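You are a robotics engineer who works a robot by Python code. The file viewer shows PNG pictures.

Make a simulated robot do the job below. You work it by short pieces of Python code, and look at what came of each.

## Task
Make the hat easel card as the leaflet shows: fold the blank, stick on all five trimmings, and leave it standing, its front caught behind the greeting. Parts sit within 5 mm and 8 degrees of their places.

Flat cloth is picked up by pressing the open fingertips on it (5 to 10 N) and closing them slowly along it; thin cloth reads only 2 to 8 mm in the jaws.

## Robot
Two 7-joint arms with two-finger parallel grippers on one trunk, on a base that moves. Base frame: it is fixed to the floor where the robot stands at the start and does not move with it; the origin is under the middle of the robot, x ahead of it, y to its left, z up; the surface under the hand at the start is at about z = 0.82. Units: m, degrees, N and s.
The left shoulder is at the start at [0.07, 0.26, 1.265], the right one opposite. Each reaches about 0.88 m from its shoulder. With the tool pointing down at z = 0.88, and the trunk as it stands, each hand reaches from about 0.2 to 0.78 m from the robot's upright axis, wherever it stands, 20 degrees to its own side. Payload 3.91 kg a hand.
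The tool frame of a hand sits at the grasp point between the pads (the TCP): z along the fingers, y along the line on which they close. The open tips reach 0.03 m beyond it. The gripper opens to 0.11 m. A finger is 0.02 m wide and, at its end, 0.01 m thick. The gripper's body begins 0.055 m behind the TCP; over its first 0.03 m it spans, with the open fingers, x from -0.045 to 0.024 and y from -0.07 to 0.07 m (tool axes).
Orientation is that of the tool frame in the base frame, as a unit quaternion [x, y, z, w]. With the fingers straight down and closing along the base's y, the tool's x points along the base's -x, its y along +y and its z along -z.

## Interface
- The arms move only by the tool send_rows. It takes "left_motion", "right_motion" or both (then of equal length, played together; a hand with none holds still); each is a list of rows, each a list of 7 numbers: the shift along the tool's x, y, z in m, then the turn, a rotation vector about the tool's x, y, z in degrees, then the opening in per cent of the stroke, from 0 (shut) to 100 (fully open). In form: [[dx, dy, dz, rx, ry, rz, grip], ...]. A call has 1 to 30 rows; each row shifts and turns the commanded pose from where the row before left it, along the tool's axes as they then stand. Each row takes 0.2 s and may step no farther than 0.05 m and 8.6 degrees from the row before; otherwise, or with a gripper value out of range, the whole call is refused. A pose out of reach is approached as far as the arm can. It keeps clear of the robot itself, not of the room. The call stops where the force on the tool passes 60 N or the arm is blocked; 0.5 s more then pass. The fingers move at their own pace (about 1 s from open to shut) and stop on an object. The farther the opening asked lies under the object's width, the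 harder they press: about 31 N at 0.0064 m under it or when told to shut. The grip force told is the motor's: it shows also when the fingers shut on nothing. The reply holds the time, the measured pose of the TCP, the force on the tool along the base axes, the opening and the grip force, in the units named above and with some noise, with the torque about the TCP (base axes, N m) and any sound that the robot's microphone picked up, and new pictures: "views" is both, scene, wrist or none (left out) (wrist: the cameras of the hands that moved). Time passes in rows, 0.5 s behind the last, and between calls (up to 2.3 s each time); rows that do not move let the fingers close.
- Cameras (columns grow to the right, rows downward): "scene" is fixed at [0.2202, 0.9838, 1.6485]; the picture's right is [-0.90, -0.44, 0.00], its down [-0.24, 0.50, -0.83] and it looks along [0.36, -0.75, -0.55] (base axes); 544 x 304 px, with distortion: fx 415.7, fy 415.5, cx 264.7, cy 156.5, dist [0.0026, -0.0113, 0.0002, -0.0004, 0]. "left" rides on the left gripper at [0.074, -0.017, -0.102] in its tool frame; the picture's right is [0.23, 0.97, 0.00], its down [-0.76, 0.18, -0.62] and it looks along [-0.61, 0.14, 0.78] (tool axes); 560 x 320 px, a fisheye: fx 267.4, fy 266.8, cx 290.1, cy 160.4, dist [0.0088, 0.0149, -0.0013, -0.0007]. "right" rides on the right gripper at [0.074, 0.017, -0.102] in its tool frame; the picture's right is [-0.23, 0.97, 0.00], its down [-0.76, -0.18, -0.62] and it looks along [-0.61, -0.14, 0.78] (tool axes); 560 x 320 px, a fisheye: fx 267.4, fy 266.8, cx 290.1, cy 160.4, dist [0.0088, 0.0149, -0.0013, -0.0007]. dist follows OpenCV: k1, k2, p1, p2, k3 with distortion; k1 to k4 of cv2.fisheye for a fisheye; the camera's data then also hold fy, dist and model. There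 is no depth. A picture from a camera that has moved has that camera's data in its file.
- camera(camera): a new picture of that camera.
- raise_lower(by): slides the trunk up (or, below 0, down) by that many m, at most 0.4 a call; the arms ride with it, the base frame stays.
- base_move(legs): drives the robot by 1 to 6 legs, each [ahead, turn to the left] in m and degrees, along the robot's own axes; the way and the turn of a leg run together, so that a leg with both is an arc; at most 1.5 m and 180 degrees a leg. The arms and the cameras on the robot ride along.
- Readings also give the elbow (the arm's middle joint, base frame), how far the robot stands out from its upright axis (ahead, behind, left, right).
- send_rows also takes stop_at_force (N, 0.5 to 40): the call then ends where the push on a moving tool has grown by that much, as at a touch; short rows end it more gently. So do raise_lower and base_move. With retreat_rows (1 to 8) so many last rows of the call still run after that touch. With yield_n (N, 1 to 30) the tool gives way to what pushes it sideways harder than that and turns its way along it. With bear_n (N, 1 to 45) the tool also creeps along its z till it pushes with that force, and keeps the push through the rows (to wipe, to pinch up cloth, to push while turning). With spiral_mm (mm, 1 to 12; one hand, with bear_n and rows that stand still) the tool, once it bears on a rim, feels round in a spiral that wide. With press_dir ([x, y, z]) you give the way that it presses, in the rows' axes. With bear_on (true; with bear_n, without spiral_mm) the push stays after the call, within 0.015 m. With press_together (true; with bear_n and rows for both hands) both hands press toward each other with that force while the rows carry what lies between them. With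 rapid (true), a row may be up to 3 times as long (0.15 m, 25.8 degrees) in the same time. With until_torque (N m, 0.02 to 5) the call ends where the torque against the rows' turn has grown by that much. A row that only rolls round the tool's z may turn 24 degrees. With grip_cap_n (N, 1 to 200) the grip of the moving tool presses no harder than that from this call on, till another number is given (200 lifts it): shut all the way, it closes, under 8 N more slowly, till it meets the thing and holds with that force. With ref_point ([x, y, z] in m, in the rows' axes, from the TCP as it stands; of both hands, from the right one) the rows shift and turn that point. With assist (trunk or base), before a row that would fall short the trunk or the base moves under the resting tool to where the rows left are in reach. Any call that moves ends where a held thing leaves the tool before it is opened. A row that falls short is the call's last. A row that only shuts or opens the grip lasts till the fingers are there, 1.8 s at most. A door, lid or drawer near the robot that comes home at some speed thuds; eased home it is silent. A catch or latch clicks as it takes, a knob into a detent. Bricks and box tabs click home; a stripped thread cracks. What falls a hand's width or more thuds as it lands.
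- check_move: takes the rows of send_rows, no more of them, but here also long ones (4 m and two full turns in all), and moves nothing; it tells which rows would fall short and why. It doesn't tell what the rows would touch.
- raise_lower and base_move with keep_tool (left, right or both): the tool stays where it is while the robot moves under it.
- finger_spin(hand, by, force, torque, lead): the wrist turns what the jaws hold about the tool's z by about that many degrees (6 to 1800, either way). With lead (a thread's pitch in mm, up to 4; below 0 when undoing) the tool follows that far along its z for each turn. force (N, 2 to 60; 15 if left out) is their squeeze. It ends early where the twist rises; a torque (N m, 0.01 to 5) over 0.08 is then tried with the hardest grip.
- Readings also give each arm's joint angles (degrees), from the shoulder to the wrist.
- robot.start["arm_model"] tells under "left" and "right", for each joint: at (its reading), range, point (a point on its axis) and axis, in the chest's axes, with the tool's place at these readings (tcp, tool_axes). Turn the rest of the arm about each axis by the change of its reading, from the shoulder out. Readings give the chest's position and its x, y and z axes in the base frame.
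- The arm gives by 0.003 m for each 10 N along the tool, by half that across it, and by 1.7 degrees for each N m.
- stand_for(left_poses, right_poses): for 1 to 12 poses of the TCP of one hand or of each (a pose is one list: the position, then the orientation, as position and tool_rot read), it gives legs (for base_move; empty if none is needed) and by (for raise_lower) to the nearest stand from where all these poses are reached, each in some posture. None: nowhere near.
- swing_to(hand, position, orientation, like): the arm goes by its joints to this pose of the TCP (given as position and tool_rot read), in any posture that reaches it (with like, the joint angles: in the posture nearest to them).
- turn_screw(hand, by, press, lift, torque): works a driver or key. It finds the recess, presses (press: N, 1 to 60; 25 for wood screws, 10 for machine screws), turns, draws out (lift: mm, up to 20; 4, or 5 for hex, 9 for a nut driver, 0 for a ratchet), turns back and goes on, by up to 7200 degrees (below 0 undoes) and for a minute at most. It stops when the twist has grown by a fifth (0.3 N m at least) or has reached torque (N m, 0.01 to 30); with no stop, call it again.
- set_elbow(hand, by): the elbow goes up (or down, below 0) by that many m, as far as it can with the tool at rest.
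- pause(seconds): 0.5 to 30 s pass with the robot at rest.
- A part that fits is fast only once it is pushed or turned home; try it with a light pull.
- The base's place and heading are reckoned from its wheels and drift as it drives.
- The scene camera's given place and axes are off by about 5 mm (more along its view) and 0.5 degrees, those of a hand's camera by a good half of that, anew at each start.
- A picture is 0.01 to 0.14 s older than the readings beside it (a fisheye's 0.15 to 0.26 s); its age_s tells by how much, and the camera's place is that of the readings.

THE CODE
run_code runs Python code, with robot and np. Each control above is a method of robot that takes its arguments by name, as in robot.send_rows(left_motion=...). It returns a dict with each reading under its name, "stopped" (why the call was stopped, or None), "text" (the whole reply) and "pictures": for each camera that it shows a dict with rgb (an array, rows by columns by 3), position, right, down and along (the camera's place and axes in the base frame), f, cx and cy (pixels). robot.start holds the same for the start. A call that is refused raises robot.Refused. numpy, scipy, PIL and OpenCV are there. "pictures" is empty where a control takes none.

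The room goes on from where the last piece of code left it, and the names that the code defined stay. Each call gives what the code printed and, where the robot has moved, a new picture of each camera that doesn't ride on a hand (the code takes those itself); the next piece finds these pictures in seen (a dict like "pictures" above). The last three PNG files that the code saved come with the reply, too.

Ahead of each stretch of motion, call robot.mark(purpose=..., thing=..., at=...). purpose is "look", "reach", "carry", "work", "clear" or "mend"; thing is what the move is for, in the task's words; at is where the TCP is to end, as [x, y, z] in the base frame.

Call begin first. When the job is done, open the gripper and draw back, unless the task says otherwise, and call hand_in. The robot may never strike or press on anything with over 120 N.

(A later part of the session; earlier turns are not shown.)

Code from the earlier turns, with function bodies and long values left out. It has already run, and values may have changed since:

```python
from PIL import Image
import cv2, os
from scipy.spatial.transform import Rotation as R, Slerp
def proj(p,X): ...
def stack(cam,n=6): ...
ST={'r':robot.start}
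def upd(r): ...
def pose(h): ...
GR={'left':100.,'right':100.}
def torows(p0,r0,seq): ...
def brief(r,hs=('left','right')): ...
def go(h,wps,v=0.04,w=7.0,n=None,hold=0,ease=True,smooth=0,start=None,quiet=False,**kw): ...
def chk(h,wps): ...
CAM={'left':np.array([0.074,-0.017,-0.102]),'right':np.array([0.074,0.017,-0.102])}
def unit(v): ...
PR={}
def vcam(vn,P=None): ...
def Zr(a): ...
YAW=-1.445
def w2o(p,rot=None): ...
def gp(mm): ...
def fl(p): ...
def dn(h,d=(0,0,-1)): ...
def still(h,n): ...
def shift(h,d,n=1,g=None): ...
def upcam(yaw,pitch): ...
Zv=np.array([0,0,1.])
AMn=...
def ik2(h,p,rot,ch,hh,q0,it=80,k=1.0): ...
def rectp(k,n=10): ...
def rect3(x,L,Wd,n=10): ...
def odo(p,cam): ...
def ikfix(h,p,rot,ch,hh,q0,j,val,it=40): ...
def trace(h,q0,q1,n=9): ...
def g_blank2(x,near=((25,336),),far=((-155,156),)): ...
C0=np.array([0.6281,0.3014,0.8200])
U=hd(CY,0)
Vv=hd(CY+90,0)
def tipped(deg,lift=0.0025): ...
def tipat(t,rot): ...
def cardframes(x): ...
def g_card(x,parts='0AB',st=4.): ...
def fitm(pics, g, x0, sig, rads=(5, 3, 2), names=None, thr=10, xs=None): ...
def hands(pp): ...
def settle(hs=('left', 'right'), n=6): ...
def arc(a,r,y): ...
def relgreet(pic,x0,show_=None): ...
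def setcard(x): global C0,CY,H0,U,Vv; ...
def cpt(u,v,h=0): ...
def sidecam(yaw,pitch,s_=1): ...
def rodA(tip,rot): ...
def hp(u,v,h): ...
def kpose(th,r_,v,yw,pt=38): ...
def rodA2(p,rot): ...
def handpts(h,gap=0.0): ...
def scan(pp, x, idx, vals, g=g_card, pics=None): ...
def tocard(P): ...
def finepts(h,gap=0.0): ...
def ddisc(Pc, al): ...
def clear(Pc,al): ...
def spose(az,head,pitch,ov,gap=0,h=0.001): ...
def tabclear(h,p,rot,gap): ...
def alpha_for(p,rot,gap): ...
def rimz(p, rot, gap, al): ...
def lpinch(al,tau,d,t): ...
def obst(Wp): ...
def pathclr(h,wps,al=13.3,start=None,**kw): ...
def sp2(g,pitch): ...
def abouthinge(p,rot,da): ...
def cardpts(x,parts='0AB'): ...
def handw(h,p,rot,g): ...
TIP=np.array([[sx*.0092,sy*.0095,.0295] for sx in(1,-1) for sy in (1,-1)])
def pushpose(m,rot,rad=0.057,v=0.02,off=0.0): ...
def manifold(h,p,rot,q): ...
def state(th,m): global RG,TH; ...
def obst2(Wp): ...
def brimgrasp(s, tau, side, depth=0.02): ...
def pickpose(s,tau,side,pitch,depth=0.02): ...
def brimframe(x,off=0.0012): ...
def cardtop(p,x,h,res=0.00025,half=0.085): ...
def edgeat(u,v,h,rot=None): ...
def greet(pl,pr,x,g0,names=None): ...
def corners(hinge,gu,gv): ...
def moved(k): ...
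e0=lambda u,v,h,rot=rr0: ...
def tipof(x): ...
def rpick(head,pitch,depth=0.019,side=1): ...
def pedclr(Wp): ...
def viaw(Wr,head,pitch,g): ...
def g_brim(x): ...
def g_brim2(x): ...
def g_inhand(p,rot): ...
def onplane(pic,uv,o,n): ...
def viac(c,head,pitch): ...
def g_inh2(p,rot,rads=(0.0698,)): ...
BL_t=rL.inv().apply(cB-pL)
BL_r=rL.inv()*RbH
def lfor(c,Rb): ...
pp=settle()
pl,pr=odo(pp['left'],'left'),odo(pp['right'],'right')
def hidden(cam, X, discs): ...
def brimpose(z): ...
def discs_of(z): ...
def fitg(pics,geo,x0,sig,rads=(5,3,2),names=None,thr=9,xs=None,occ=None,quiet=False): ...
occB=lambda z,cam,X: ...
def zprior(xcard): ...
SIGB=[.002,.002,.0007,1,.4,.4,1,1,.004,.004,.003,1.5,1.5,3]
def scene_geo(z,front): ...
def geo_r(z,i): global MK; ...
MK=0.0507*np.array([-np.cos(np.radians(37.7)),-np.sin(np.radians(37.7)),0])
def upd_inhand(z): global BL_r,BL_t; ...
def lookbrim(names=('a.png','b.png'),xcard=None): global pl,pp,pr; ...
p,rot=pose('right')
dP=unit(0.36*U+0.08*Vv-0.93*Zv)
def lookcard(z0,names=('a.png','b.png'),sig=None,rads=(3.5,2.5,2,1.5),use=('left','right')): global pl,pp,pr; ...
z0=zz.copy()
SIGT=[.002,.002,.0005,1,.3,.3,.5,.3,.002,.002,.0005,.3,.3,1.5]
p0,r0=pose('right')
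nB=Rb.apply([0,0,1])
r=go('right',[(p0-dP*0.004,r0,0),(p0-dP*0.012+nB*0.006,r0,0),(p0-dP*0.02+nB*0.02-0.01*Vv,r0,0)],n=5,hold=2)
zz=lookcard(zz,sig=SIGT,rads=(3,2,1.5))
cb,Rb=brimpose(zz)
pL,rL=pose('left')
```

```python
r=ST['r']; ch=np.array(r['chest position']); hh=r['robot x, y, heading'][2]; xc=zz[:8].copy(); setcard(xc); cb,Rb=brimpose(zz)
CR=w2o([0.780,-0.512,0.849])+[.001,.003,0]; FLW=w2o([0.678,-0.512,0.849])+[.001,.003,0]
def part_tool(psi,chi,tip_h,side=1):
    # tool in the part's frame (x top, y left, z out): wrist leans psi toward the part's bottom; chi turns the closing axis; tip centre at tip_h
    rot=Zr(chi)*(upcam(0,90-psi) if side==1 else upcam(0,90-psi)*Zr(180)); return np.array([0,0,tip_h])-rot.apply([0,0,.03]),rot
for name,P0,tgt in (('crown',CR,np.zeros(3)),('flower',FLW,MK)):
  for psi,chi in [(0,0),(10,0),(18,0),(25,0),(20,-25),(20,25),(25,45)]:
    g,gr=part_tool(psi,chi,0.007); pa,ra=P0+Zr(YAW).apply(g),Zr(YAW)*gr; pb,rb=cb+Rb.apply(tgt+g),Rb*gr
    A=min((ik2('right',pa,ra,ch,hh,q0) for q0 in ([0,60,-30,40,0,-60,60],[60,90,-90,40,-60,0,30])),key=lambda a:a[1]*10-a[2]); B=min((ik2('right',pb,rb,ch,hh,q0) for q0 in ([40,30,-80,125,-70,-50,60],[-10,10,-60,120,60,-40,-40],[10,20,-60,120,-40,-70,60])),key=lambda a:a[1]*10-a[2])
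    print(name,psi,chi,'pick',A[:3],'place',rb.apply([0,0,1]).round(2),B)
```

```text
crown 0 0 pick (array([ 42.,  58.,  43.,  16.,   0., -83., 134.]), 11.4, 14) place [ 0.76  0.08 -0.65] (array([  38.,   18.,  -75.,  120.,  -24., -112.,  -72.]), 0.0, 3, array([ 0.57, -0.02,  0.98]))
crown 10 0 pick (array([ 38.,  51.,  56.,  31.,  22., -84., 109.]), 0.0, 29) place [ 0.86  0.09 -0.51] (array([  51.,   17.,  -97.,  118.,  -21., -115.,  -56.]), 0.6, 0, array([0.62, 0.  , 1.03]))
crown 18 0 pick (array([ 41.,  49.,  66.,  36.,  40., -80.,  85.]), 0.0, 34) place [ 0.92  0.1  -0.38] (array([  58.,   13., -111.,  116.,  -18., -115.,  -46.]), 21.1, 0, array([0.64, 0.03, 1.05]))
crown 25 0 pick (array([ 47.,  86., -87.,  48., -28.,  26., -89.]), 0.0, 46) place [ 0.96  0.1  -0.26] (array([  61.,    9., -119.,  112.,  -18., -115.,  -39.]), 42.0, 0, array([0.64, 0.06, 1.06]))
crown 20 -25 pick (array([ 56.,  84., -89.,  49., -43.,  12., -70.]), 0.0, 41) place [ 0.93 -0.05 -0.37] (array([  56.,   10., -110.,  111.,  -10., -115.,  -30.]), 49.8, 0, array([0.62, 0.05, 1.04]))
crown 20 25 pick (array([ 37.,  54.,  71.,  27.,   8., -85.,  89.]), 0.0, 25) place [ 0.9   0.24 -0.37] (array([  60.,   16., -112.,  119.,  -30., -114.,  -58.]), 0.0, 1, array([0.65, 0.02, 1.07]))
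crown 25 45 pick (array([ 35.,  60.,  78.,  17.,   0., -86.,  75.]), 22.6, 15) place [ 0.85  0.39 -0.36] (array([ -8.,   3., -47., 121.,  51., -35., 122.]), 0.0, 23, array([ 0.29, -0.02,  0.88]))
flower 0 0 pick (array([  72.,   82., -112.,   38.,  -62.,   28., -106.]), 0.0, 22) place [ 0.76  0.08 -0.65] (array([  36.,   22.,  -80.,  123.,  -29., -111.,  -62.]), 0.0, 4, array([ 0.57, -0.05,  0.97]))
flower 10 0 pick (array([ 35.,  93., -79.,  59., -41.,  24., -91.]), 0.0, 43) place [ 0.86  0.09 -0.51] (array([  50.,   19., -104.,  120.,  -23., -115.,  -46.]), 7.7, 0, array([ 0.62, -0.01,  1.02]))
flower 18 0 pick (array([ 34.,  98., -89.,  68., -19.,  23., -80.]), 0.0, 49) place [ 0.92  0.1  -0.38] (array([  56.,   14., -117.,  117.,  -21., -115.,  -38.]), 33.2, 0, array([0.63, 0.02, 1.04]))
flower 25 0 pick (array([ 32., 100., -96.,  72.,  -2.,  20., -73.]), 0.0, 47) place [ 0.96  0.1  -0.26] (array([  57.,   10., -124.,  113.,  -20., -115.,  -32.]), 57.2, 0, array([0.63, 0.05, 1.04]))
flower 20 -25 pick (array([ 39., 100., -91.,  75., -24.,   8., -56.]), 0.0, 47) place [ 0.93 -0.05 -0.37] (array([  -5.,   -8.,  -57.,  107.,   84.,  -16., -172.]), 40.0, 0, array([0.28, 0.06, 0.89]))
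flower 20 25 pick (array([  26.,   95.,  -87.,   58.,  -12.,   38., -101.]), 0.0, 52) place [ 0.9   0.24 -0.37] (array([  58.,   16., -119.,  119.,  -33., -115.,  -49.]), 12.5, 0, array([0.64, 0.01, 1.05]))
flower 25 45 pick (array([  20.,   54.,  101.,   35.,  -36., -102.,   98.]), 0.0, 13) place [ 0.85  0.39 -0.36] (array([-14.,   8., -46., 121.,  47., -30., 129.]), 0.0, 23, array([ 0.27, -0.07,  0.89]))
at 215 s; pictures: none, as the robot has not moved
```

```python
import itertools
Q0A=([0,60,-30,40,0,-60,60],[60,90,-90,40,-60,0,30],[45,86,-87,48,-28,26,-89],[45,86,-87,48,-28,26,90]); Q0B=([40,30,-80,125,-40,-70,-60],[40,30,-80,125,-40,-70,110],[-10,10,-60,120,60,-40,-40],[-10,10,-60,120,60,-40,120])
def bestik(p,rot,Q0,dz=0): return min((ik2('right',p,rot,ch+[0,0,dz],hh,q0,it=50) for q0 in Q0),key=lambda a:a[1]*10-a[2])
for psi,chi in [(0,0),(8,0),(15,0),(22,0),(15,20)]:
  for side in (1,-1):
    g,gr=part_tool(psi,chi,0.007,side); A=bestik(CR+Zr(YAW).apply(g),Zr(YAW)*gr,Q0A); s='%d %d %d pick %s'%(psi,chi,side,A[:3])
    for dyaw in (12,22):
        Z=Zr(dyaw); B=bestik(C0+Z.apply(cb+Rb.apply(g)-C0),Z*Rb*gr,Q0B); s+='\n       yaw+%d %s'%(dyaw,B)
    print(s)
ims=[]
for k in ('R1','R11','R12','R13'):
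    c_=vcam(k); row=[]
    for P in ([0.780,-0.512,0.86],[0.678,-0.512,0.853]):
        u=proj(c_,np.array([P]))[0].round().astype(int); pad=np.pad(c_['rgb'],((50,50),(50,50),(0,0))); row.append(cv2.resize(pad[u[1]+10:u[1]+90,u[0]+10:u[0]+90],None,fx=5,fy=5,interpolation=cv2.INTER_CUBIC))
    ims.append(np.vstack(row))
Image.fromarray(np.hstack(ims)).save('a.png')
```

```text
0 0 1 pick (array([ 42.,  58.,  43.,  16.,   0., -83., 134.]), 11.4, 14)
       yaw+12 (array([  35.,   21.,  -70.,  124.,  -35., -102.,  -74.]), 0.0, 13, array([ 0.56, -0.05,  0.97]))
       yaw+22 (array([ 38.,  26., -71., 126., -38., -92., -76.]), 0.0, 18, array([ 0.58, -0.07,  0.99]))
0 0 -1 pick (array([ 51.,  62.,  35.,   3.,  -1., -76., -45.]), 10.7, 1)
       yaw+12 (array([  37.,   22.,  -72.,  124.,  -32., -102.,  105.]), 0.0, 13, array([ 0.57, -0.05,  0.98]))
       yaw+22 (array([ 39.,  26., -73., 126., -35., -92., 104.]), 0.0, 18, array([ 0.58, -0.07,  0.99]))
8 0 1 pick (array([ 40.,  53.,  53.,  27.,  20., -83., 112.]), 0.0, 25)
       yaw+12 (array([  52.,   22.,  -95.,  123.,  -32., -105.,  -54.]), 0.0, 10, array([ 0.63, -0.03,  1.04]))
       yaw+22 (array([  61.,   23., -104.,  125.,  -39.,  -96.,  -44.]), 0.0, 19, array([ 0.66, -0.02,  1.08]))
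8 0 -1 pick (array([ 32.,  56.,  57.,  27., -20., -83., -31.]), 0.0, 25)
       yaw+12 (array([ -6., -13., -42., 121.,  68., -42., -46.]), 0.0, 10, array([0.27, 0.08, 0.9 ]))
       yaw+22 (array([ -5.,  -4., -43., 124.,  60., -52., -39.]), 0.0, 19, array([0.3 , 0.03, 0.89]))
15 0 1 pick (array([ 42.,  50.,  62.,  31.,  40., -79.,  87.]), 0.0, 29)
       yaw+12 (array([ -8.,  -7., -45., 120.,  60., -35., 146.]), 0.0, 16, array([0.27, 0.04, 0.89]))
       yaw+22 (array([ -8.,   0., -43., 123.,  48., -43., 154.]), 0.0, 18, array([ 0.29, -0.01,  0.88]))
15 0 -1 pick (array([  69.,   76., -113.,   29.,  -42.,   37.,   85.]), 0.0, 27)
       yaw+12 (array([ -8.,  -7., -46., 120.,  61., -35., -34.]), 0.0, 16, array([0.27, 0.04, 0.89]))
       yaw+22 (array([ -5.,   3., -48., 123.,  53., -43., -25.]), 0.0, 21, array([ 0.31, -0.02,  0.88]))
22 0 1 pick (array([  62.,   84., -103.,   44.,  -32.,   28.,  -90.]), 0.0, 42)
       yaw+12 (array([-11.,  -4., -45., 117.,  53., -25., 154.]), 0.0, 18, array([0.26, 0.02, 0.89]))
       yaw+22 (array([-12.,   1., -39., 120.,  37., -32., 161.]), 0.0, 11, array([ 0.26, -0.02,  0.89]))
22 0 -1 pick (array([ 51.,  84., -87.,  43., -37.,  27.,  86.]), 0.0, 41)
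       yaw+12 (array([ -8.,  -2., -48., 117.,  57., -26., -25.]), 0.0, 21, array([0.28, 0.01, 0.89]))
       yaw+22 (array([ -5.,   8., -51., 120.,  50., -33., -16.]), 0.0, 24, array([ 0.32, -0.04,  0.88]))
15 20 1 pick (array([ 39.,  54.,  64.,  27.,  17., -84.,  89.]), 0.0, 25)
       yaw+12 (array([ -7.,  -2., -46., 122.,  57., -41., 132.]), 0.0, 21, array([0.29, 0.01, 0.89]))
       yaw+22 (array([ -4.,   9., -47., 124.,  45., -48., 146.]), 0.0, 20, array([ 0.33, -0.05,  0.88]))
15 20 -1 pick (array([  66.,   72., -127.,   21.,  -27.,   55.,   79.]), 0.0, 19)
       yaw+12 (array([ -6.,  -2., -46., 122.,  57., -41., -48.]), 0.0, 21, array([0.29, 0.01, 0.89]))
       yaw+22 (array([ -1.,  11., -51., 124.,  48., -48., -33.]), 0.0, 20, array([ 0.35, -0.06,  0.89]))
at 215 s; pictures: a.png
```

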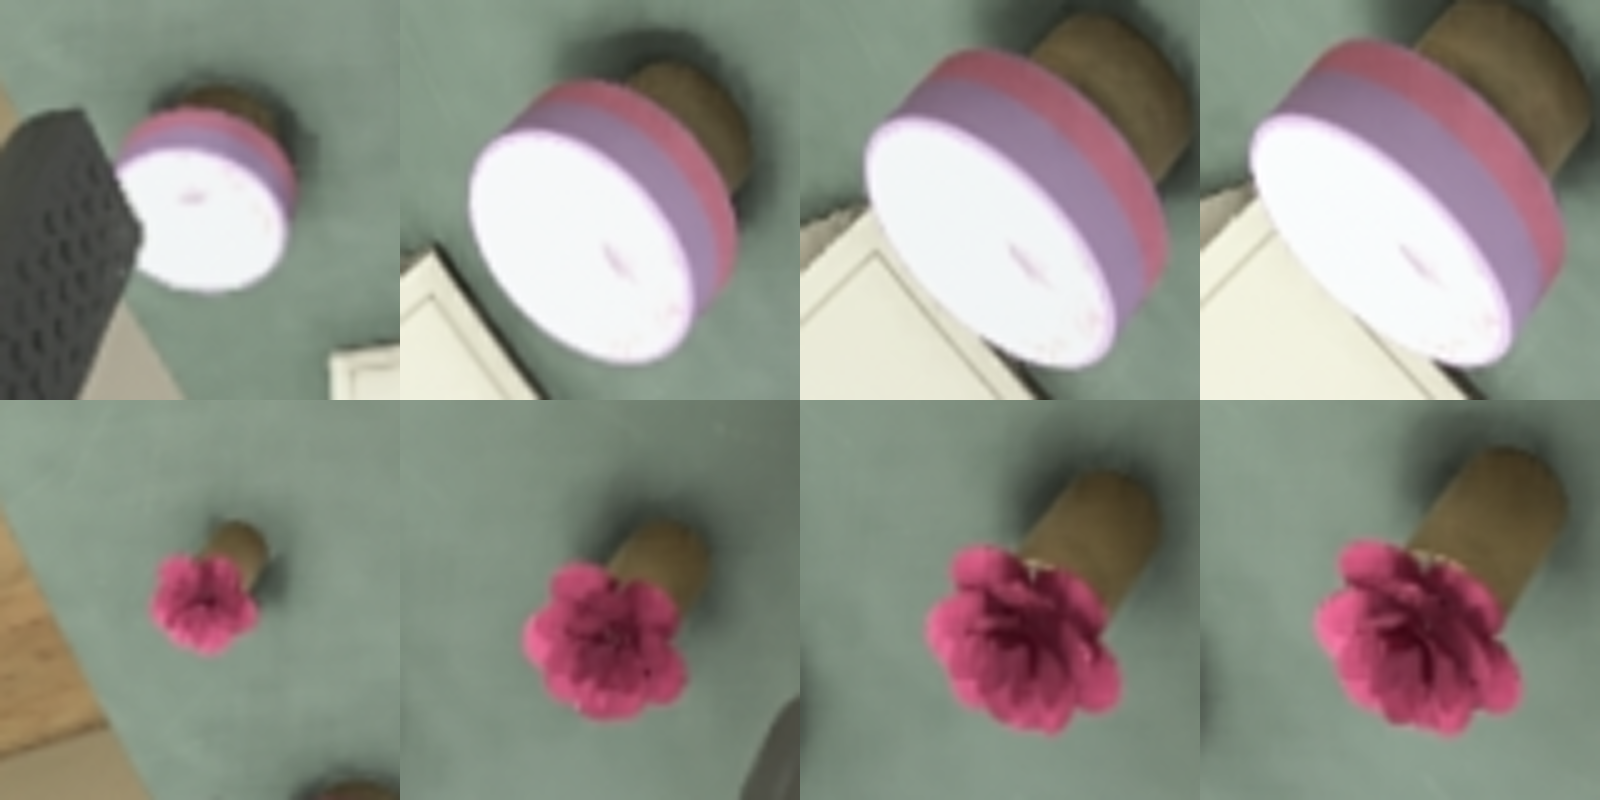

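```python
p0,r0=pose('right')
def wv_(Wr,rot): return np.array(Wr)+rot.apply([0,0,.19]),rot,None
def chain(P0,tgt,psi,chi,dyaw,verbose=True):
    g,gr=part_tool(psi,chi,0.007); pa,ra=P0+Zr(YAW).apply(g),Zr(YAW)*gr; Z=Zr(dyaw); pb,rb=C0+Z.apply(cb+Rb.apply(tgt+g)-C0),Z*Rb*gr; nb=(Z*Rb).apply([0,0,1])
    s1=Slerp([0,1],R.concatenate([r0,ra])); s2=Slerp([0,1],R.concatenate([ra,rb]))
    out=[(np.array([0.62,0.17,0.95]),s1(.2),None),(np.array([0.69,-0.05,0.96]),s1(.6),None),(P0+[-.03,.12,.11],s1(.95),None),(pa+[0,0,.05],ra,None),(pa,ra,None)]
    back=[(pa+[-.01,.01,.06],ra,None),(np.array([0.70,-0.2,0.98]),s2(.2),None),(np.array([0.66,0.08,0.97]),s2(.6),None),(pb+nb*.05,rb,None),(pb,rb,None)]
    return out,back
for psi,dyaw in [(6,20),(10,20),(14,20),(18,20),(14,12),(22,12),(22,0)]:
    out,back=chain(CR,np.zeros(3),psi,0,dyaw); print(psi,dyaw,end=' '); chk('right',out+back)
for psi,chi,dyaw in [(0,37.7,20),(10,37.7,20),(20,37.7,20),(10,37.7,0),(20,37.7,0),(30,37.7,0)]:
    out,back=chain(FLW,MK,psi,chi,dyaw); print('fl',psi,dyaw,end=' '); chk('right',out+back)
```

```text
6 20 right hand would fall short: row 8, 9, 10 (row 8: joint 3, 4 at its end (1 is at the shoulder); short by 0.083 m and 7.0 degrees; another posture of the arm reaches the last pose; with assist the robot looks for a place from which the rows are in reach)
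10 20 right hand would fall short: row 8, 9, 10 (row 8: joint 3, 4 at its end (1 is at the shoulder); short by 0.106 m and 9.0 degrees; another posture of the arm reaches the last pose; with assist the robot looks for a place from which the rows are in reach)
14 20 right hand would fall short: row 8, 9, 10 (row 8: joint 4 at its end (1 is at the shoulder); short by 0.137 m and 11.0 degrees; another posture of the arm reaches the last pose; with assist the robot looks for a place from which the rows are in reach)
18 20 right hand would fall short: row 8, 9, 10 (row 8: joint 4 at its end (1 is at the shoulder); short by 0.146 m and 11.0 degrees; another posture of the arm reaches the last pose; with assist the robot looks for a place from which the rows are in reach)
14 12 right hand would fall short: row 8, 9, 10 (row 8: joint 4 at its end (1 is at the shoulder); short by 0.148 m and 11.0 degrees; another posture of the arm reaches the last pose; with assist the robot looks for a place from which the rows are in reach)
22 12 right hand would fall short: row 8, 9, 10 (row 8: joint 4 at its end (1 is at the shoulder); short by 0.162 m and 13.0 degrees; another posture of the arm reaches the last pose; with assist the robot looks for a place from which the rows are in reach)
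22 0 right hand would fall short: row 8, 9, 10 (row 8: joint 4 at its end (1 is at the shoulder); short by 0.177 m and 13.0 degrees; the last pose is in reach with the trunk moved by 0.15 m; with assist the robot looks for a place from which the rows are in reach)
fl 0 20 right hand would fall short: row 9, 10 (row 9: joint 3, 4 at its end (1 is at the shoulder); short by 0.177 m and 23.0 degrees; another posture of the arm reaches the last pose; with assist the robot looks for a place from which the rows are in reach)
fl 10 20 right hand would fall short: row 8, 9 (row 8: joint 3, 4 at its end (1 is at the shoulder); short by 0.059 m and 5.0 degrees; another posture of the arm reaches the last pose; with assist the robot looks for a place from which the rows are in reach)
fl 20 20 right hand would fall short: row 8, 9, 10 (row 8: joint 4 at its end (1 is at the shoulder); short by 0.056 m and 5.0 degrees; another posture of the arm reaches the last pose; with assist the robot looks for a place from which the rows are in reach)
fl 10 0 right hand would fall short: row 8, 9, 10 (row 8: joint 4 at its end (1 is at the shoulder); short by 0.122 m and 9.0 degrees; another posture of the arm reaches the last pose; with assist the robot looks for a place from which the rows are in reach)
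fl 20 0 right hand would fall short: row 8, 9, 10 (row 8: joint 4 at its end (1 is at the shoulder); short by 0.118 m and 9.0 degrees; another posture of the arm reaches the last pose; with assist the robot looks for a place from which the rows are in reach)
fl 30 0 right hand would fall short: row 5, 8, 9, 10 (row 5: joint 3 at its end (1 is at the shoulder); short by 0.005 m and 0.0 degrees; another posture of the arm reaches the last pose; with assist the robot looks for a place from which the rows are in reach)
at 215 s; pictures: scene
```

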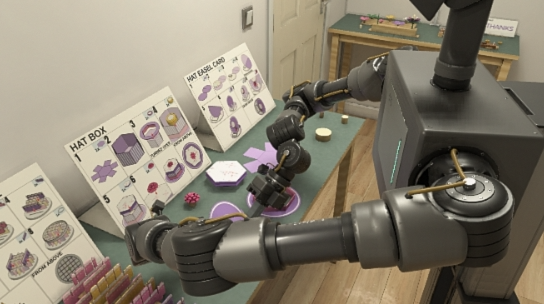

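```python
from PIL import Image
print(brief(ST['r']) if False else '')
print([k for k in ST['r'].keys()])
```

```text
['stopped', 'text', 't', 'left_position', 'left_tool_rot', 'left_force', 'left_mean force', 'left_torque', 'left_finger_gap', 'left_gripper_force', 'left_joint angles', 'left_elbow', 'right_position', 'right_tool_rot', 'right_force', 'right_mean force', 'right_torque', 'right_finger_gap', 'right_gripper_force', 'right_joint angles', 'right_elbow', "right joints allow a turn about the tool's z of", 'trunk travel left (down, up)', 'robot x, y, heading', 'stands out', 'chest position', 'chest axes', 'pictures']
at 215 s; pictures: none, as the robot has not moved
```

```python
print(PR, CAM, ch, hh)
for c in ('scene','left','right'):
    p=stack(c,4); Image.fromarray(cv2.resize(p['rgb'],None,fx=2.5,fy=2.5,interpolation=cv2.INTER_CUBIC)).save(c+'.png')
brief(ST['r'])
print(AMn['right']['rg'])
```

```text
{'left': array([-0.00070243,  0.00168403,  0.00031196, -0.12045346, -0.08615227,  0.04561495]), 'right': array([ 0.00477993,  0.00083346,  0.00622871,  0.1326144 , -0.23526347,  0.0042471 ]), 'scene': array([-0.00291733, -0.00101651, -0.00470034, -0.23714998,  0.26911571, -0.11909267]), 'tz': array([0.81868151]), 'hex': array([ 0.72307553, -0.13999806, -1.41319355,  0.05478585,  0.0595645 ,  0.03034301]), 'blank': array([ 0.63176869,  0.30130449, -1.36094865,  0.07652418,  0.07254837]), 'liner': array([ 0.61552311, -0.35408488,  0.84878206,  0.06945747]), 'brim': array([ 0.78672586, -0.35903752,  0.84711474,  0.06976311]), 'st1': array([ 0.00327163, -0.00116103,  0.14076703]), 'fing': array([ 0.00970255,  0.02975044,  0.00926012, -0.00040795]), 'v_L0': array([ 0.00009176,  0.00006579,  0.00035036, -0.01931759, -0.02191522,  0.01581523]), 'v_R0': array([ 0.00000171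,  0.00012468,  0.00021964, -0.07642421, -0.05847448, -0.03867364]), 'v_R1': array([-0.00024383, -0.00019426,  0.00020357,  0.05095492,  0.05672333,  0.01542488]), 'v_R2': array([ 0., -0.,  0.,  0.,  0.,  0.]), 'v_R3': array([ 0., -0.,  0., -0., -0.,  0.]), 'v_L1': array([ 0.00036315,  0.00047904, -0.00005557, -0.03613973, -0.03466762,  0.02810406]), 'v_R4': array([0.00088458, 0.0000483 , 0.00052013, 0.00201196, 0.00026679, 0.00364082]), 'edge': array([ 0.51960261, -1.43167673]), 'fgap': array([0.00083448]), 'v_L2': array([-0.00028529,  0.00006796, -0.00029004,  0.02541353,  0.08114244, -0.06117004]), 'v_R7': array([-0.00086233, -0.00063112, -0.00084433, -0.08971694,  0.10537958,  0.00118802]), 'st2': array([0.00133003, 0.00009795, 0.03040944]), 'v_L3': array([ 0.00005289,  0.00000139, -0.00009387, -0.00014841,  0.00539433,  0.01416014]), 'ring': array([0.631 , 0.067 , 0.8195, 0.084 ]), 'v_R8': array([-0.00006836,  0.00000162, -0.00004099,  0.00571216,  0.00806419, -0.00913028]), 'v_L4': array([ 0.00048349, -0.00007267,  0.00012527, -0.00424562,  0.01683837,  0.01313729]), 'v_R9': array([-0.00063896,  0.00015511, -0.00156795,  0.00046867,  0.11833977,  0.0088286 ]), 'hl': array([0.6350409 , 0.3033479 , 0.83478169, 0.10608857, 0.0340869 ]), 'v_L5': array([ 0.002175  , -0.00251247,  0.00034668, -0.2226703 , -0.13443112,  0.03238802]), 'v_R10': array([0., 0., 0., 0., 0., 0.]), 'hl2': array([0.63124979, 0.29991569, 0.82786233, 0.10368846, 0.0284044 ]), 'blank3': array([0.63196336, 0.29394645, 1.53089425, 0.07651505, 0.07253606]), 'v_L6': array([ 0.00165917, -0.001492  , -0.00047381, -0.10745936, -0.01993577,  0.04578072]), 'ln': array([0.63067989, 0.29995807, 0.819661  , 0.00000046, 0.0000001 ]), 'st3': array([ 0.00350016,  0.00122963, -0.04337382]), 'v_L7': array([ 0.00001063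,  0.00000555,  0.00101853, -0.11861497,  0.03827878,  0.00022128]), 'v_R11': array([0., 0., 0., 0., 0., 0.]), 'v_R12': array([0., 0., 0., 0., 0., 0.]), 'v_R13': array([0., 0., 0., 0., 0., 0.])} {'left': array([ 0.074, -0.017, -0.102]), 'right': array([ 0.074,  0.017, -0.102])} [0.1715 0.2093 1.2626] 19.1
t 215.2 stopped: None
  left p [0.67906 0.34861 0.91815] z [-0.259 -0.887 -0.383] F [-0.1, -0.1, -0.6] T [0.0, 0.02, 0.02] gap 0.0079 gf 0.1 q [76.9, 6.7, -115.4, 54.0, -21.5, 66.2, -92.5]
  right p [0.60346 0.26237 0.91498] z [ 0.344  0.618 -0.707] F [-0.6, 0.4, -0.3] T [0.02, 0.0, 0.02] gap 0.0 gf 23.8 q [50.8, 38.8, -79.1, 132.1, -45.0, -57.6, 10.4]
  > right joints allow a turn about the tool's z of: [160.0, -180.0]
[[ -66.  170.]
 [ -23.  147.]
 [-147.  147.]
 [   2.  144.]
 [ -84.   84.]
 [-115.  115.]
 [-172.  172.]]
at 215 s; pictures: scene.png, left.png, right.png
```

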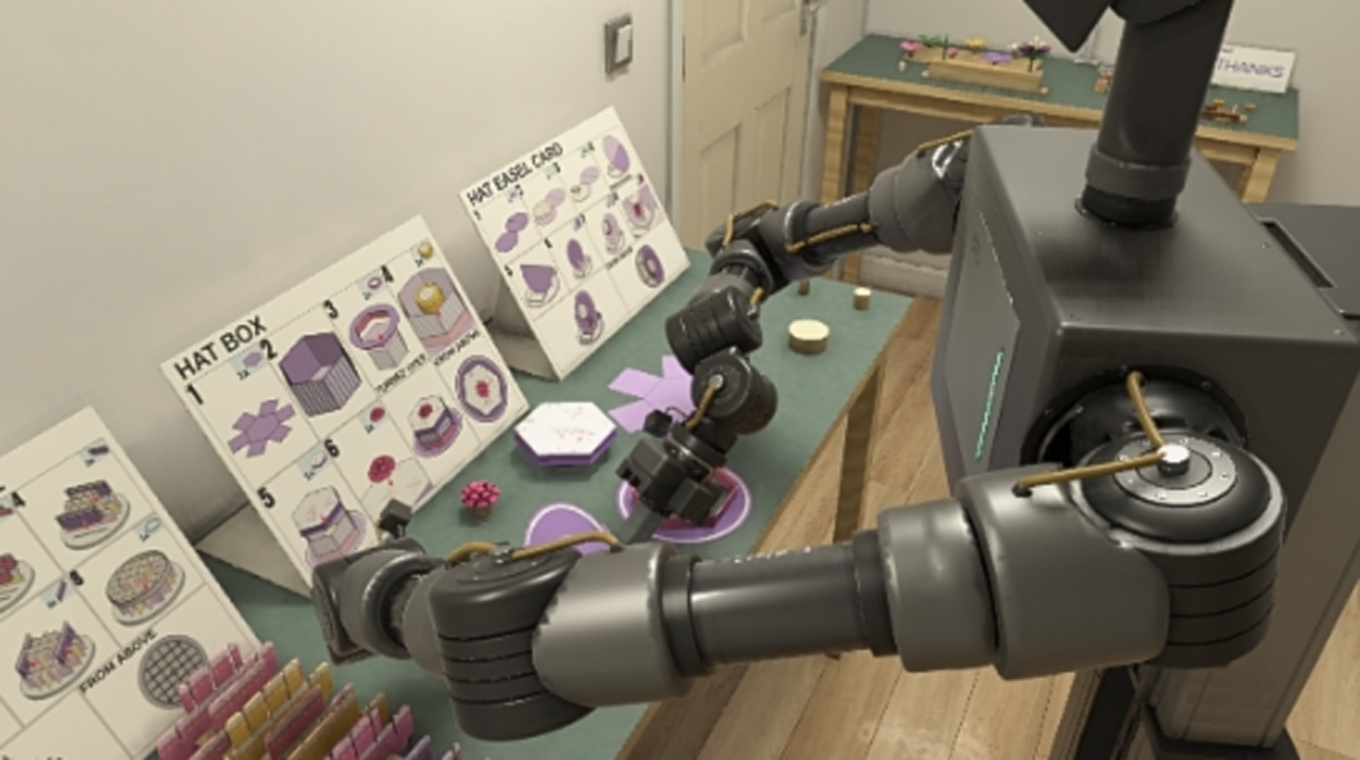

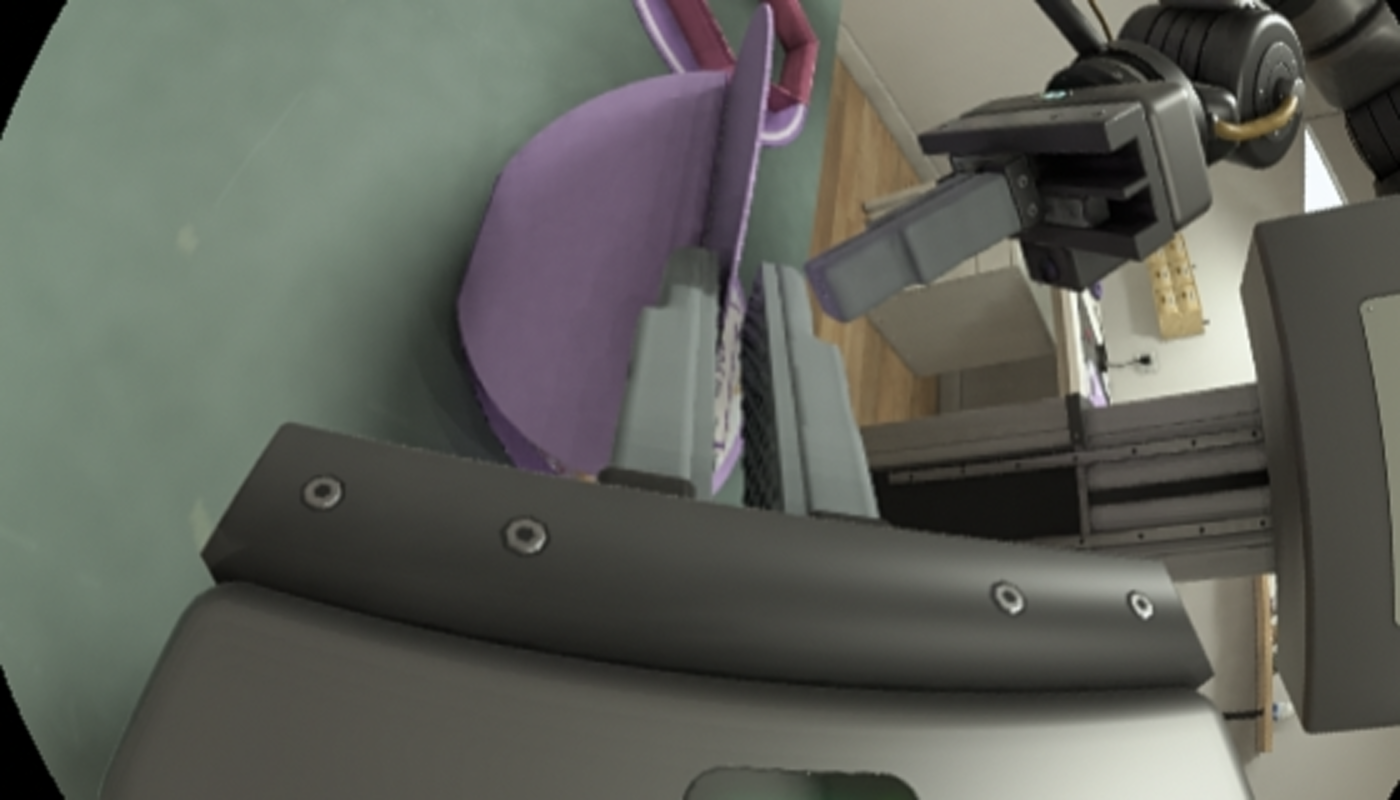

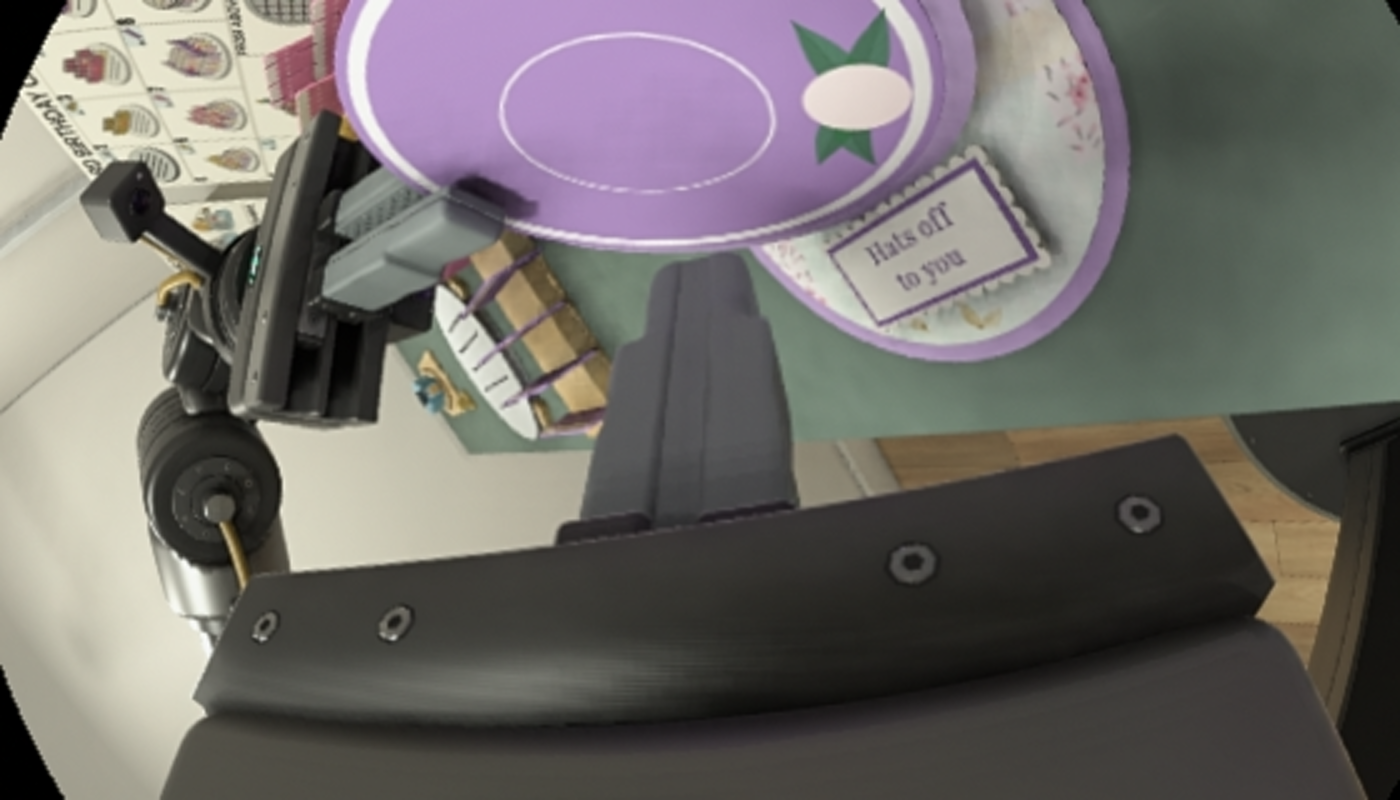

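```python
r=ST['r']; print(r['trunk travel left (down, up)'],r['stands out'],r['chest position'],r['robot x, y, heading'])
cb,Rb=brimpose(zz); setcard(zz[:8]) if False else None
def poses(P0,tgt,psi,chi,tip=0.007,side=1):
    g,gr=part_tool(psi,chi,tip,side); return (P0+Zr(YAW).apply(g),Zr(YAW)*gr),(cb+Rb.apply(np.array(tgt)+g),Rb*gr)
Q0=[[50,30,-40,100,0,-30,0],[50,40,-80,120,-40,-60,10],[60,20,0,60,0,40,0],[30,20,-20,100,0,-60,-40],[60,40,-60,60,30,40,-60],[60,40,-60,60,-30,40,60]]
def bik(p,rot,base,dz=0):
    c=np.array([base[0],base[1],1.2626+dz])
    return min((ik2('right',p,rot,c,base[2],q0,it=40) for q0 in Q0),key=lambda a:a[1]*10-a[2])
import time; t0=time.time()
for base in [(0.1715,0.2107,19.1),(0.1715,0.2107,8),(0.1715,0.2107,0),(0.1715,0.2107,-10),(0.12,0.04,0),(0.14,0.10,0),(0.12,0.10,-10),(0.12,0.04,-15)]:
    print(base)
    for nm,P0,tgt,psi,chi in (('crown',CR,[0,0,0],10,0),('crown',CR,[0,0,0],10,35),('flower',FLW,MK,10,37.7)):
        a,b=poses(P0,tgt,psi,chi)
        print('  ',nm,chi,'pick',*bik(*a,base)[:3],'| place',*bik(*b,base)[:3],'| +0.15',*bik(*b,base,0.15)[:3])
print(time.time()-t0)
```

```text
[-0.773, 0.167] [0.693, 0.284, 0.36, 0.544] [0.1715, 0.2093, 1.2626] [0.1714, 0.2107, 19.1]
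(0.1715, 0.2107, 19.1)
   crown 0 pick [  70.   69. -131.   20.  -35.   50.  -85.] 0.0 16 | place [  62.   14. -115.  119.    3. -115.  -62.] 0.0 0 | +0.15 [  50.    8. -114.   91.  -40. -100.  -19.] 0.0 15
   crown 35 pick [  59.   68. -140.   10.    0.   67.  -87.] 4.0 7 | place [ -7. -16. -42. 120.  70. -37. 102.] 0.0 7 | +0.15 [  54.    8. -119.   94.  -46.  -96.  -42.] 0.0 19
   flower 37.7 pick [  46.   86.  -84.   40.  -55.   34. -144.] 0.0 28 | place [-13.  -9. -41. 122.  64. -36. 108.] 0.0 14 | +0.15 [-14.  -3. -36.  94.  44. -21. 142.] 0.0 20
(0.1715, 0.2107, 8)
   crown 0 pick [  71.   51. -147.    9.  -17.   61.  -63.] 11.5 0 | place [  61.    6. -111.  111.   -2. -107.  -66.] 0.0 8 | +0.15 [  55.   -4. -123.   84.  -35.  -92.  -21.] 0.0 19
   crown 35 pick [  75.   56. -147.   17.   -1.   63.  -84.] 29.5 0 | place [  58.   10. -103.  114.  -19. -101.  -92.] 0.0 14 | +0.15 [  60.   -5. -130.   88.  -36.  -86.  -47.] 0.0 17
   flower 37.7 pick [  80.   70. -119.   36.  -55.   36. -141.] 0.0 28 | place [ -7.  -9. -50. 115.  63. -39. 111.] 0.0 14 | +0.15 [ -9.  -5. -43.  88.  40. -22. 142.] 0.0 18
(0.1715, 0.2107, 0)
   crown 0 pick [  78.   44. -147.   17.   -3.   57.  -46.] 71.2 0 | place [  65.   -2. -120.  106.   17. -101.  -80.] 0.0 14 | +0.15 [  23.   -5.  -97.   70.   70.  -51. -153.] 0.0 14
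   crown 35 pick [  78.   46. -147.   17.   -1.   62.  -81.] 62.1 0 | place [  64.    2. -115.  109.    5.  -95. -108.] 0.0 20 | +0.15 [  45.   -3. -128.   79.   55.  -72. -145.] 0.0 19
   flower 37.7 pick [  82.   55. -129.   28.  -51.   44. -135.] 0.0 18 | place [  56.    5. -104.  111.  -45.  -97.  -73.] 0.0 18 | +0.15 [  41.    0. -130.   78.   63.  -68. -153.] 0.0 17
(0.1715, 0.2107, -10)
   crown 0 pick [  81.   32. -147.   17.   -2.   57.  -42.] 106.1 0 | place [  57.   -9. -101.   97.  -40.  -94.  -48.] 0.0 14 | +0.15 [  29.  -11. -108.   65.   58.  -55. -139.] 0.0 12
   crown 35 pick [  81.   33. -147.   18.   -1.   61.  -77.] 98.7 0 | place [  62.   -6. -117.  102.   22.  -87. -127.] 0.0 17 | +0.15 [  42.   -8. -122.   73.   43.  -64. -145.] 0.0 15
   flower 37.7 pick [  79.   36. -147.   14.  -30.   62. -113.] 14.9 0 | place [  63.   -5. -112.  104.  -43.  -88.  -70.] 0.0 18 | +0.15 [  39.   -4. -126.   74.   49.  -61. -150.] 0.0 19
(0.12, 0.04, 0)
   crown 0 pick [  84.   36. -119.   32.  -56.   23.  -82.] 0.0 28 | place [  54.  -23. -103.   64.   10.  -84.  -91.] 14.9 0 | +0.15 [  36.  -23. -113.   22.   19.  -56.  -91.] 129.2 0
   crown 35 pick [  83.   32. -135.   24.  -46.   44. -109.] 0.0 12 | place [  56.  -20. -101.   70.   -3.  -80. -115.] 0.0 3 | +0.15 [  40.  -23. -114.   33.   15.  -55. -121.] 89.6 0
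   flower 37.7 pick [  88.   58. -115.   68.  -55.   13. -112.] 0.0 29 | place [  52.  -15. -108.   76.   21.  -81. -134.] 0.0 8 | +0.15 [  37.  -23. -116.   38.   23.  -55. -129.] 14.1 0
(0.14, 0.1, 0)
   crown 0 pick [  83.   37. -131.   24.  -49.   36.  -82.] 0.0 16 | place [  57.  -15. -108.   82.   16.  -92.  -91.] 0.0 8 | +0.15 [  36.  -21. -113.   46.   37.  -64. -107.] 0.0 2
   crown 35 pick [  80.   34. -147.   17.  -32.   57. -102.] 3.3 0 | place [  57.  -11. -103.   86.   -3.  -87. -112.] 0.0 12 | +0.15 [  41.  -16. -115.   55.   29.  -64. -133.] 0.0 7
   flower 37.7 pick [  87.   60. -115.   60.  -56.   18. -122.] 0.0 28 | place [  58.   -8. -113.   92.   12.  -88. -119.] 0.0 15 | +0.15 [  38.  -12. -118.   58.   38.  -63. -140.] 0.0 11
(0.12, 0.1, -10)
   crown 0 pick [  72.   20.    7.    2.   -8.  -65. -172.] 102.0 0 | place [  52.  -23. -107.   69.   20.  -80. -104.] 11.2 0 | +0.15 [  38.  -23. -120.   35.   18.  -58.  -90.] 118.8 0
   crown 35 pick [  82.   24. -147.   17.   -1.   60.  -69.] 103.7 0 | place [  54.  -20. -103.   75.    5.  -76. -126.] 0.0 3 | +0.15 [  37.  -23. -112.   39.   22.  -50. -135.] 59.2 0
   flower 37.7 pick [  84.   34. -122.   33.  -56.   32. -126.] 0.0 25 | place [  54.  -15. -110.   81.   14.  -77. -131.] 0.0 8 | +0.15 [  35.  -22. -115.   44.   28.  -50. -139.] 0.0 1
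(0.12, 0.04, -15)
   crown 0 pick [  65.   10.    7.   19.   -9.  -75. -172.] 83.1 0 | place [  47.  -23. -108.   55.   17.  -75. -104.] 188.6 0 | +0.15 [  28.  -23. -117.   17.   21.  -49. -101.] 238.3 0
   crown 35 pick [  77.   10. -147.    2.   -2.   68.  -64.] 115.8 0 | place [  48.  -23. -103.   58.   12.  -69. -137.] 145.4 0 | +0.15 [  30.  -23. -113.   20.   19.  -42. -137.] 191.9 0
   flower 37.7 pick [  86.   28. -118.   42.  -57.   24. -119.] 0.0 27 | place [  46.  -23. -108.   64.   16.  -69. -140.] 71.2 0 | +0.15 [  25.  -23. -110.   18.   25.  -36. -145.] 138.8 0
6.775184631347656
at 215 s; pictures: none, as the robot has not moved
```

```python
p0,r0=pose('right')
def wristof(p,rot): return np.array(p)-rot.apply([0,0,.19])
def arcpath(pa,ra,pb,rb,n=6,bulge=(0,0,0),rs=None):
    # wrist goes along a bowed line; orientation slerps
    Wa,Wb=wristof(pa,ra),wristof(pb,rb); sl=Slerp([0,1],R.concatenate([ra,rb])); out=[]
    for t in np.linspace(0,1,n+1)[1:]:
        rot=sl(t if rs is None else rs(t)); Wp=Wa+(Wb-Wa)*t+4*t*(1-t)*np.array(bulge); out.append((Wp+rot.apply([0,0,.19]),rot,None))
    return out
def short(r):
    return '\n'.join(l[:260] for l in r['text'].split('\n'))
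def chkq(h,wps):
    p0,r0=pose(h); seq=[(a,b,GR[h]) for a,b,g in wps]
    return robot.check_move(**{h+'_motion':torows(p0,r0,seq)})
nb=Rb.apply([0,0,1])
for psi,chi in ((10,0),(10,20),(15,15),(5,0)):
    (pa,ra),(pb,rb)=poses(CR,[0,0,0],psi,chi)
    s1=Slerp([0,1],R.concatenate([r0,ra]))
    out=[(np.array([0.62,0.17,0.95]),s1(.2),None),(np.array([0.69,-0.05,0.96]),s1(.6),None),(CR+[-.03,.12,.11],s1(.95),None),(pa+[0,0,.05],ra,None),(pa,ra,None)]
    D=np.array([0,0,-0.15])
    back=arcpath(pa,ra,pb+nb*.05+D,rb,6,(0.06,0,0.0))+[(pb+D,rb,None)]
    r=chkq('right',out+back); print(psi,chi,short(r)); print([k for k in r.keys()])
    print([ (w[0]-D).round(3) for w in back])
```

```text
10 0 right hand would fall short: row 10, 11, 12 (row 10: joint 5, 7 at its end (1 is at the shoulder); short by 0.036 m and 2.0 degrees; another posture of the arm reaches the last pose; with assist the robot looks for a place from which the rows are in reach)
['stopped', 'text', 'right hand would fall short', 'pictures']
[array([ 0.78 , -0.379,  1.01 ]), array([ 0.773, -0.249,  0.988]), array([ 0.75 , -0.117,  0.97 ]), array([0.712, 0.014, 0.955]), array([0.658, 0.146, 0.943]), array([0.587, 0.278, 0.933]), array([0.625, 0.282, 0.901])]
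10 20 right hand would fall short: row 10, 11, 12 (row 10: joint 5, 7 at its end (1 is at the shoulder); short by 0.036 m and 2.0 degrees; another posture of the arm reaches the last pose; with assist the robot looks for a place from which the rows are in reach)
['stopped', 'text', 'right hand would fall short', 'pictures']
[array([ 0.78 , -0.381,  1.01 ]), array([ 0.773, -0.25 ,  0.988]), array([ 0.75 , -0.119,  0.97 ]), array([0.712, 0.013, 0.955]), array([0.658, 0.144, 0.943]), array([0.587, 0.277, 0.933]), array([0.625, 0.281, 0.901])]
15 15 right hand would fall short: row 10, 11, 12 (row 10: joint 5, 7 at its end (1 is at the shoulder); short by 0.036 m and 2.0 degrees; another posture of the arm reaches the last pose; with assist the robot looks for a place from which the rows are in reach)
['stopped', 'text', 'right hand would fall short', 'pictures']
[array([ 0.778, -0.381,  1.01 ]), array([ 0.772, -0.25 ,  0.988]), array([ 0.75 , -0.119,  0.97 ]), array([0.711, 0.012, 0.954]), array([0.657, 0.144, 0.942]), array([0.586, 0.276, 0.931]), array([0.624, 0.28 , 0.899])]
5 0 every row is in reach
['stopped', 'text', 'every row is in reach', 'pictures']
[array([ 0.782, -0.379,  1.01 ]), array([ 0.774, -0.249,  0.988]), array([ 0.751, -0.117,  0.97 ]), array([0.713, 0.014, 0.956]), array([0.658, 0.146, 0.944]), array([0.588, 0.279, 0.935]), array([0.626, 0.282, 0.903])]
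at 215 s; pictures: scene
```

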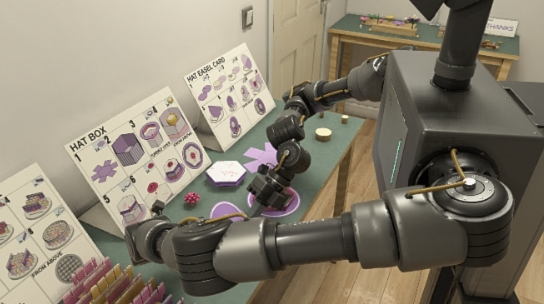

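```python
def outpath(P0,pa,ra,way=0):
    rel=(r0.inv()*ra).as_rotvec()
    if way: rel=rel*(1-2*np.pi/np.linalg.norm(rel))
    s1=lambda t:r0*R.from_rotvec(rel*t)
    return [(np.array([0.62,0.17,0.95]),s1(.2),None),(np.array([0.69,-0.05,0.96]),s1(.6),None),(P0+[-.03,.12,.11],s1(.95),None),(pa+[0,0,.05],ra,None),(pa,ra,None)]
for side in (1,-1):
  for psi,chi in ((0,0),(5,0),(10,0),(15,0),(5,20),(10,-20),(10,20),(5,37)):
    (pa,ra),(pb,rb)=poses(CR,[0,0,0],psi,chi,side=side)
    res=[]
    for dz in (0.10,0.15):
        D=np.array([0,0,-dz])
        back=arcpath(pa,ra,pb+nb*.05+D,rb,6,(0.06,0,0.0))+[(pb+D,rb,None)]
        r=chkq('right',outpath(CR,pa,ra)+back); t=r['text']; res.append('ok' if 'every' in t else t[28:130])
    print(side,psi,chi,round(np.degrees((r0.inv()*ra).magnitude())),res, obst2(handw('right',pb,rb,0.07))['table'])
```

```text
1 0 0 53 [' row 4, 5, 10, 11, 12 (row 4: joint 3 at its end (1 is at the shoulder); short by 0.03 m and 1.0 degre', ' row 4, 5 (row 4: joint 3 at its end (1 is at the shoulder); short by 0.03 m and 1.0 degrees; another '] 58
1 5 0 52 [' row 10, 11, 12 (row 10: joint 3, 5 at its end (1 is at the shoulder); short by 0.064 m and 4.0 degree', 'ok'] 58
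1 10 0 51 ['ok', ' row 10, 11, 12 (row 10: joint 5, 7 at its end (1 is at the shoulder); short by 0.036 m and 2.0 degree'] 57
1 15 0 51 [' row 10, 11, 12 (row 10: joint 5, 7 at its end (1 is at the shoulder); short by 0.091 m and 6.0 degree', ' row 10, 11 (row 10: joint 5, 7 at its end (1 is at the shoulder); short by 0.025 m and 1.0 degrees; a'] 57
1 5 20 63 ['ok', 'ok'] 47
1 10 -20 46 [" row 11, 12 (row 11: the arm would meet the robot's body; short by 0.131 m and 7.0 degrees; another po", " row 11 (row 11: the arm would meet the robot's body; short by 0.083 m and 4.0 degrees; another postur"] 47
1 10 20 63 [' row 10, 11, 12 (row 10: joint 5, 7 at its end (1 is at the shoulder); short by 0.072 m and 5.0 degree', ' row 10, 11, 12 (row 10: joint 5, 7 at its end (1 is at the shoulder); short by 0.036 m and 2.0 degree'] 46
1 5 37 76 [' row 4, 5 (row 4: joint 3, 4 at its end (1 is at the shoulder); short by 0.004 m and 0.0 degrees; anot', ' row 4, 5 (row 4: joint 3, 4 at its end (1 is at the shoulder); short by 0.004 m and 0.0 degrees; anot'] 39
-1 0 0 154 [' row 2, 4, 5, 10, 11, 12 (row 2: joint 3, 4 at its end (1 is at the shoulder); short by 0.172 m and 47', ' row 2, 4, 5 (row 2: joint 3, 4 at its end (1 is at the shoulder); short by 0.172 m and 47.0 degrees; '] 58
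-1 5 0 152 [' row 2 (row 2: joint 3, 4 at its end (1 is at the shoulder); short by 0.183 m and 49.0 degrees; anothe', ' row 2 (row 2: joint 3, 4 at its end (1 is at the shoulder); short by 0.183 m and 49.0 degrees; anothe'] 58
-1 10 0 151 [' row 2 (row 2: joint 3, 4 at its end (1 is at the shoulder); short by 0.183 m and 48.0 degrees; anothe', ' row 2, 10, 11, 12 (row 2: joint 3, 4 at its end (1 is at the shoulder); short by 0.183 m and 48.0 deg'] 48
-1 15 0 149 [' row 2 (row 2: joint 4 at its end (1 is at the shoulder); short by 0.187 m and 49.0 degrees; another p', ' row 2 (row 2: joint 4 at its end (1 is at the shoulder); short by 0.187 m and 49.0 degrees; another p'] 35
-1 5 20 134 ['ok', 'ok'] 47
-1 10 -20 169 [' row 2, 11 (row 2: joint 4 at its end (1 is at the shoulder); short by 0.212 m and 62.0 degrees; anoth', ' row 2 (row 2: joint 4 at its end (1 is at the shoulder); short by 0.212 m and 62.0 degrees; another p'] 47
-1 10 20 132 ['ok', 'ok'] 46
-1 5 37 119 [' row 4, 5 (row 4: joint 3, 4 at its end (1 is at the shoulder); short by 0.004 m and 0.0 degrees; anot', ' row 4, 5 (row 4: joint 3, 4 at its end (1 is at the shoulder); short by 0.004 m and 0.0 degrees; anot'] 39
at 215 s; pictures: scene
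```

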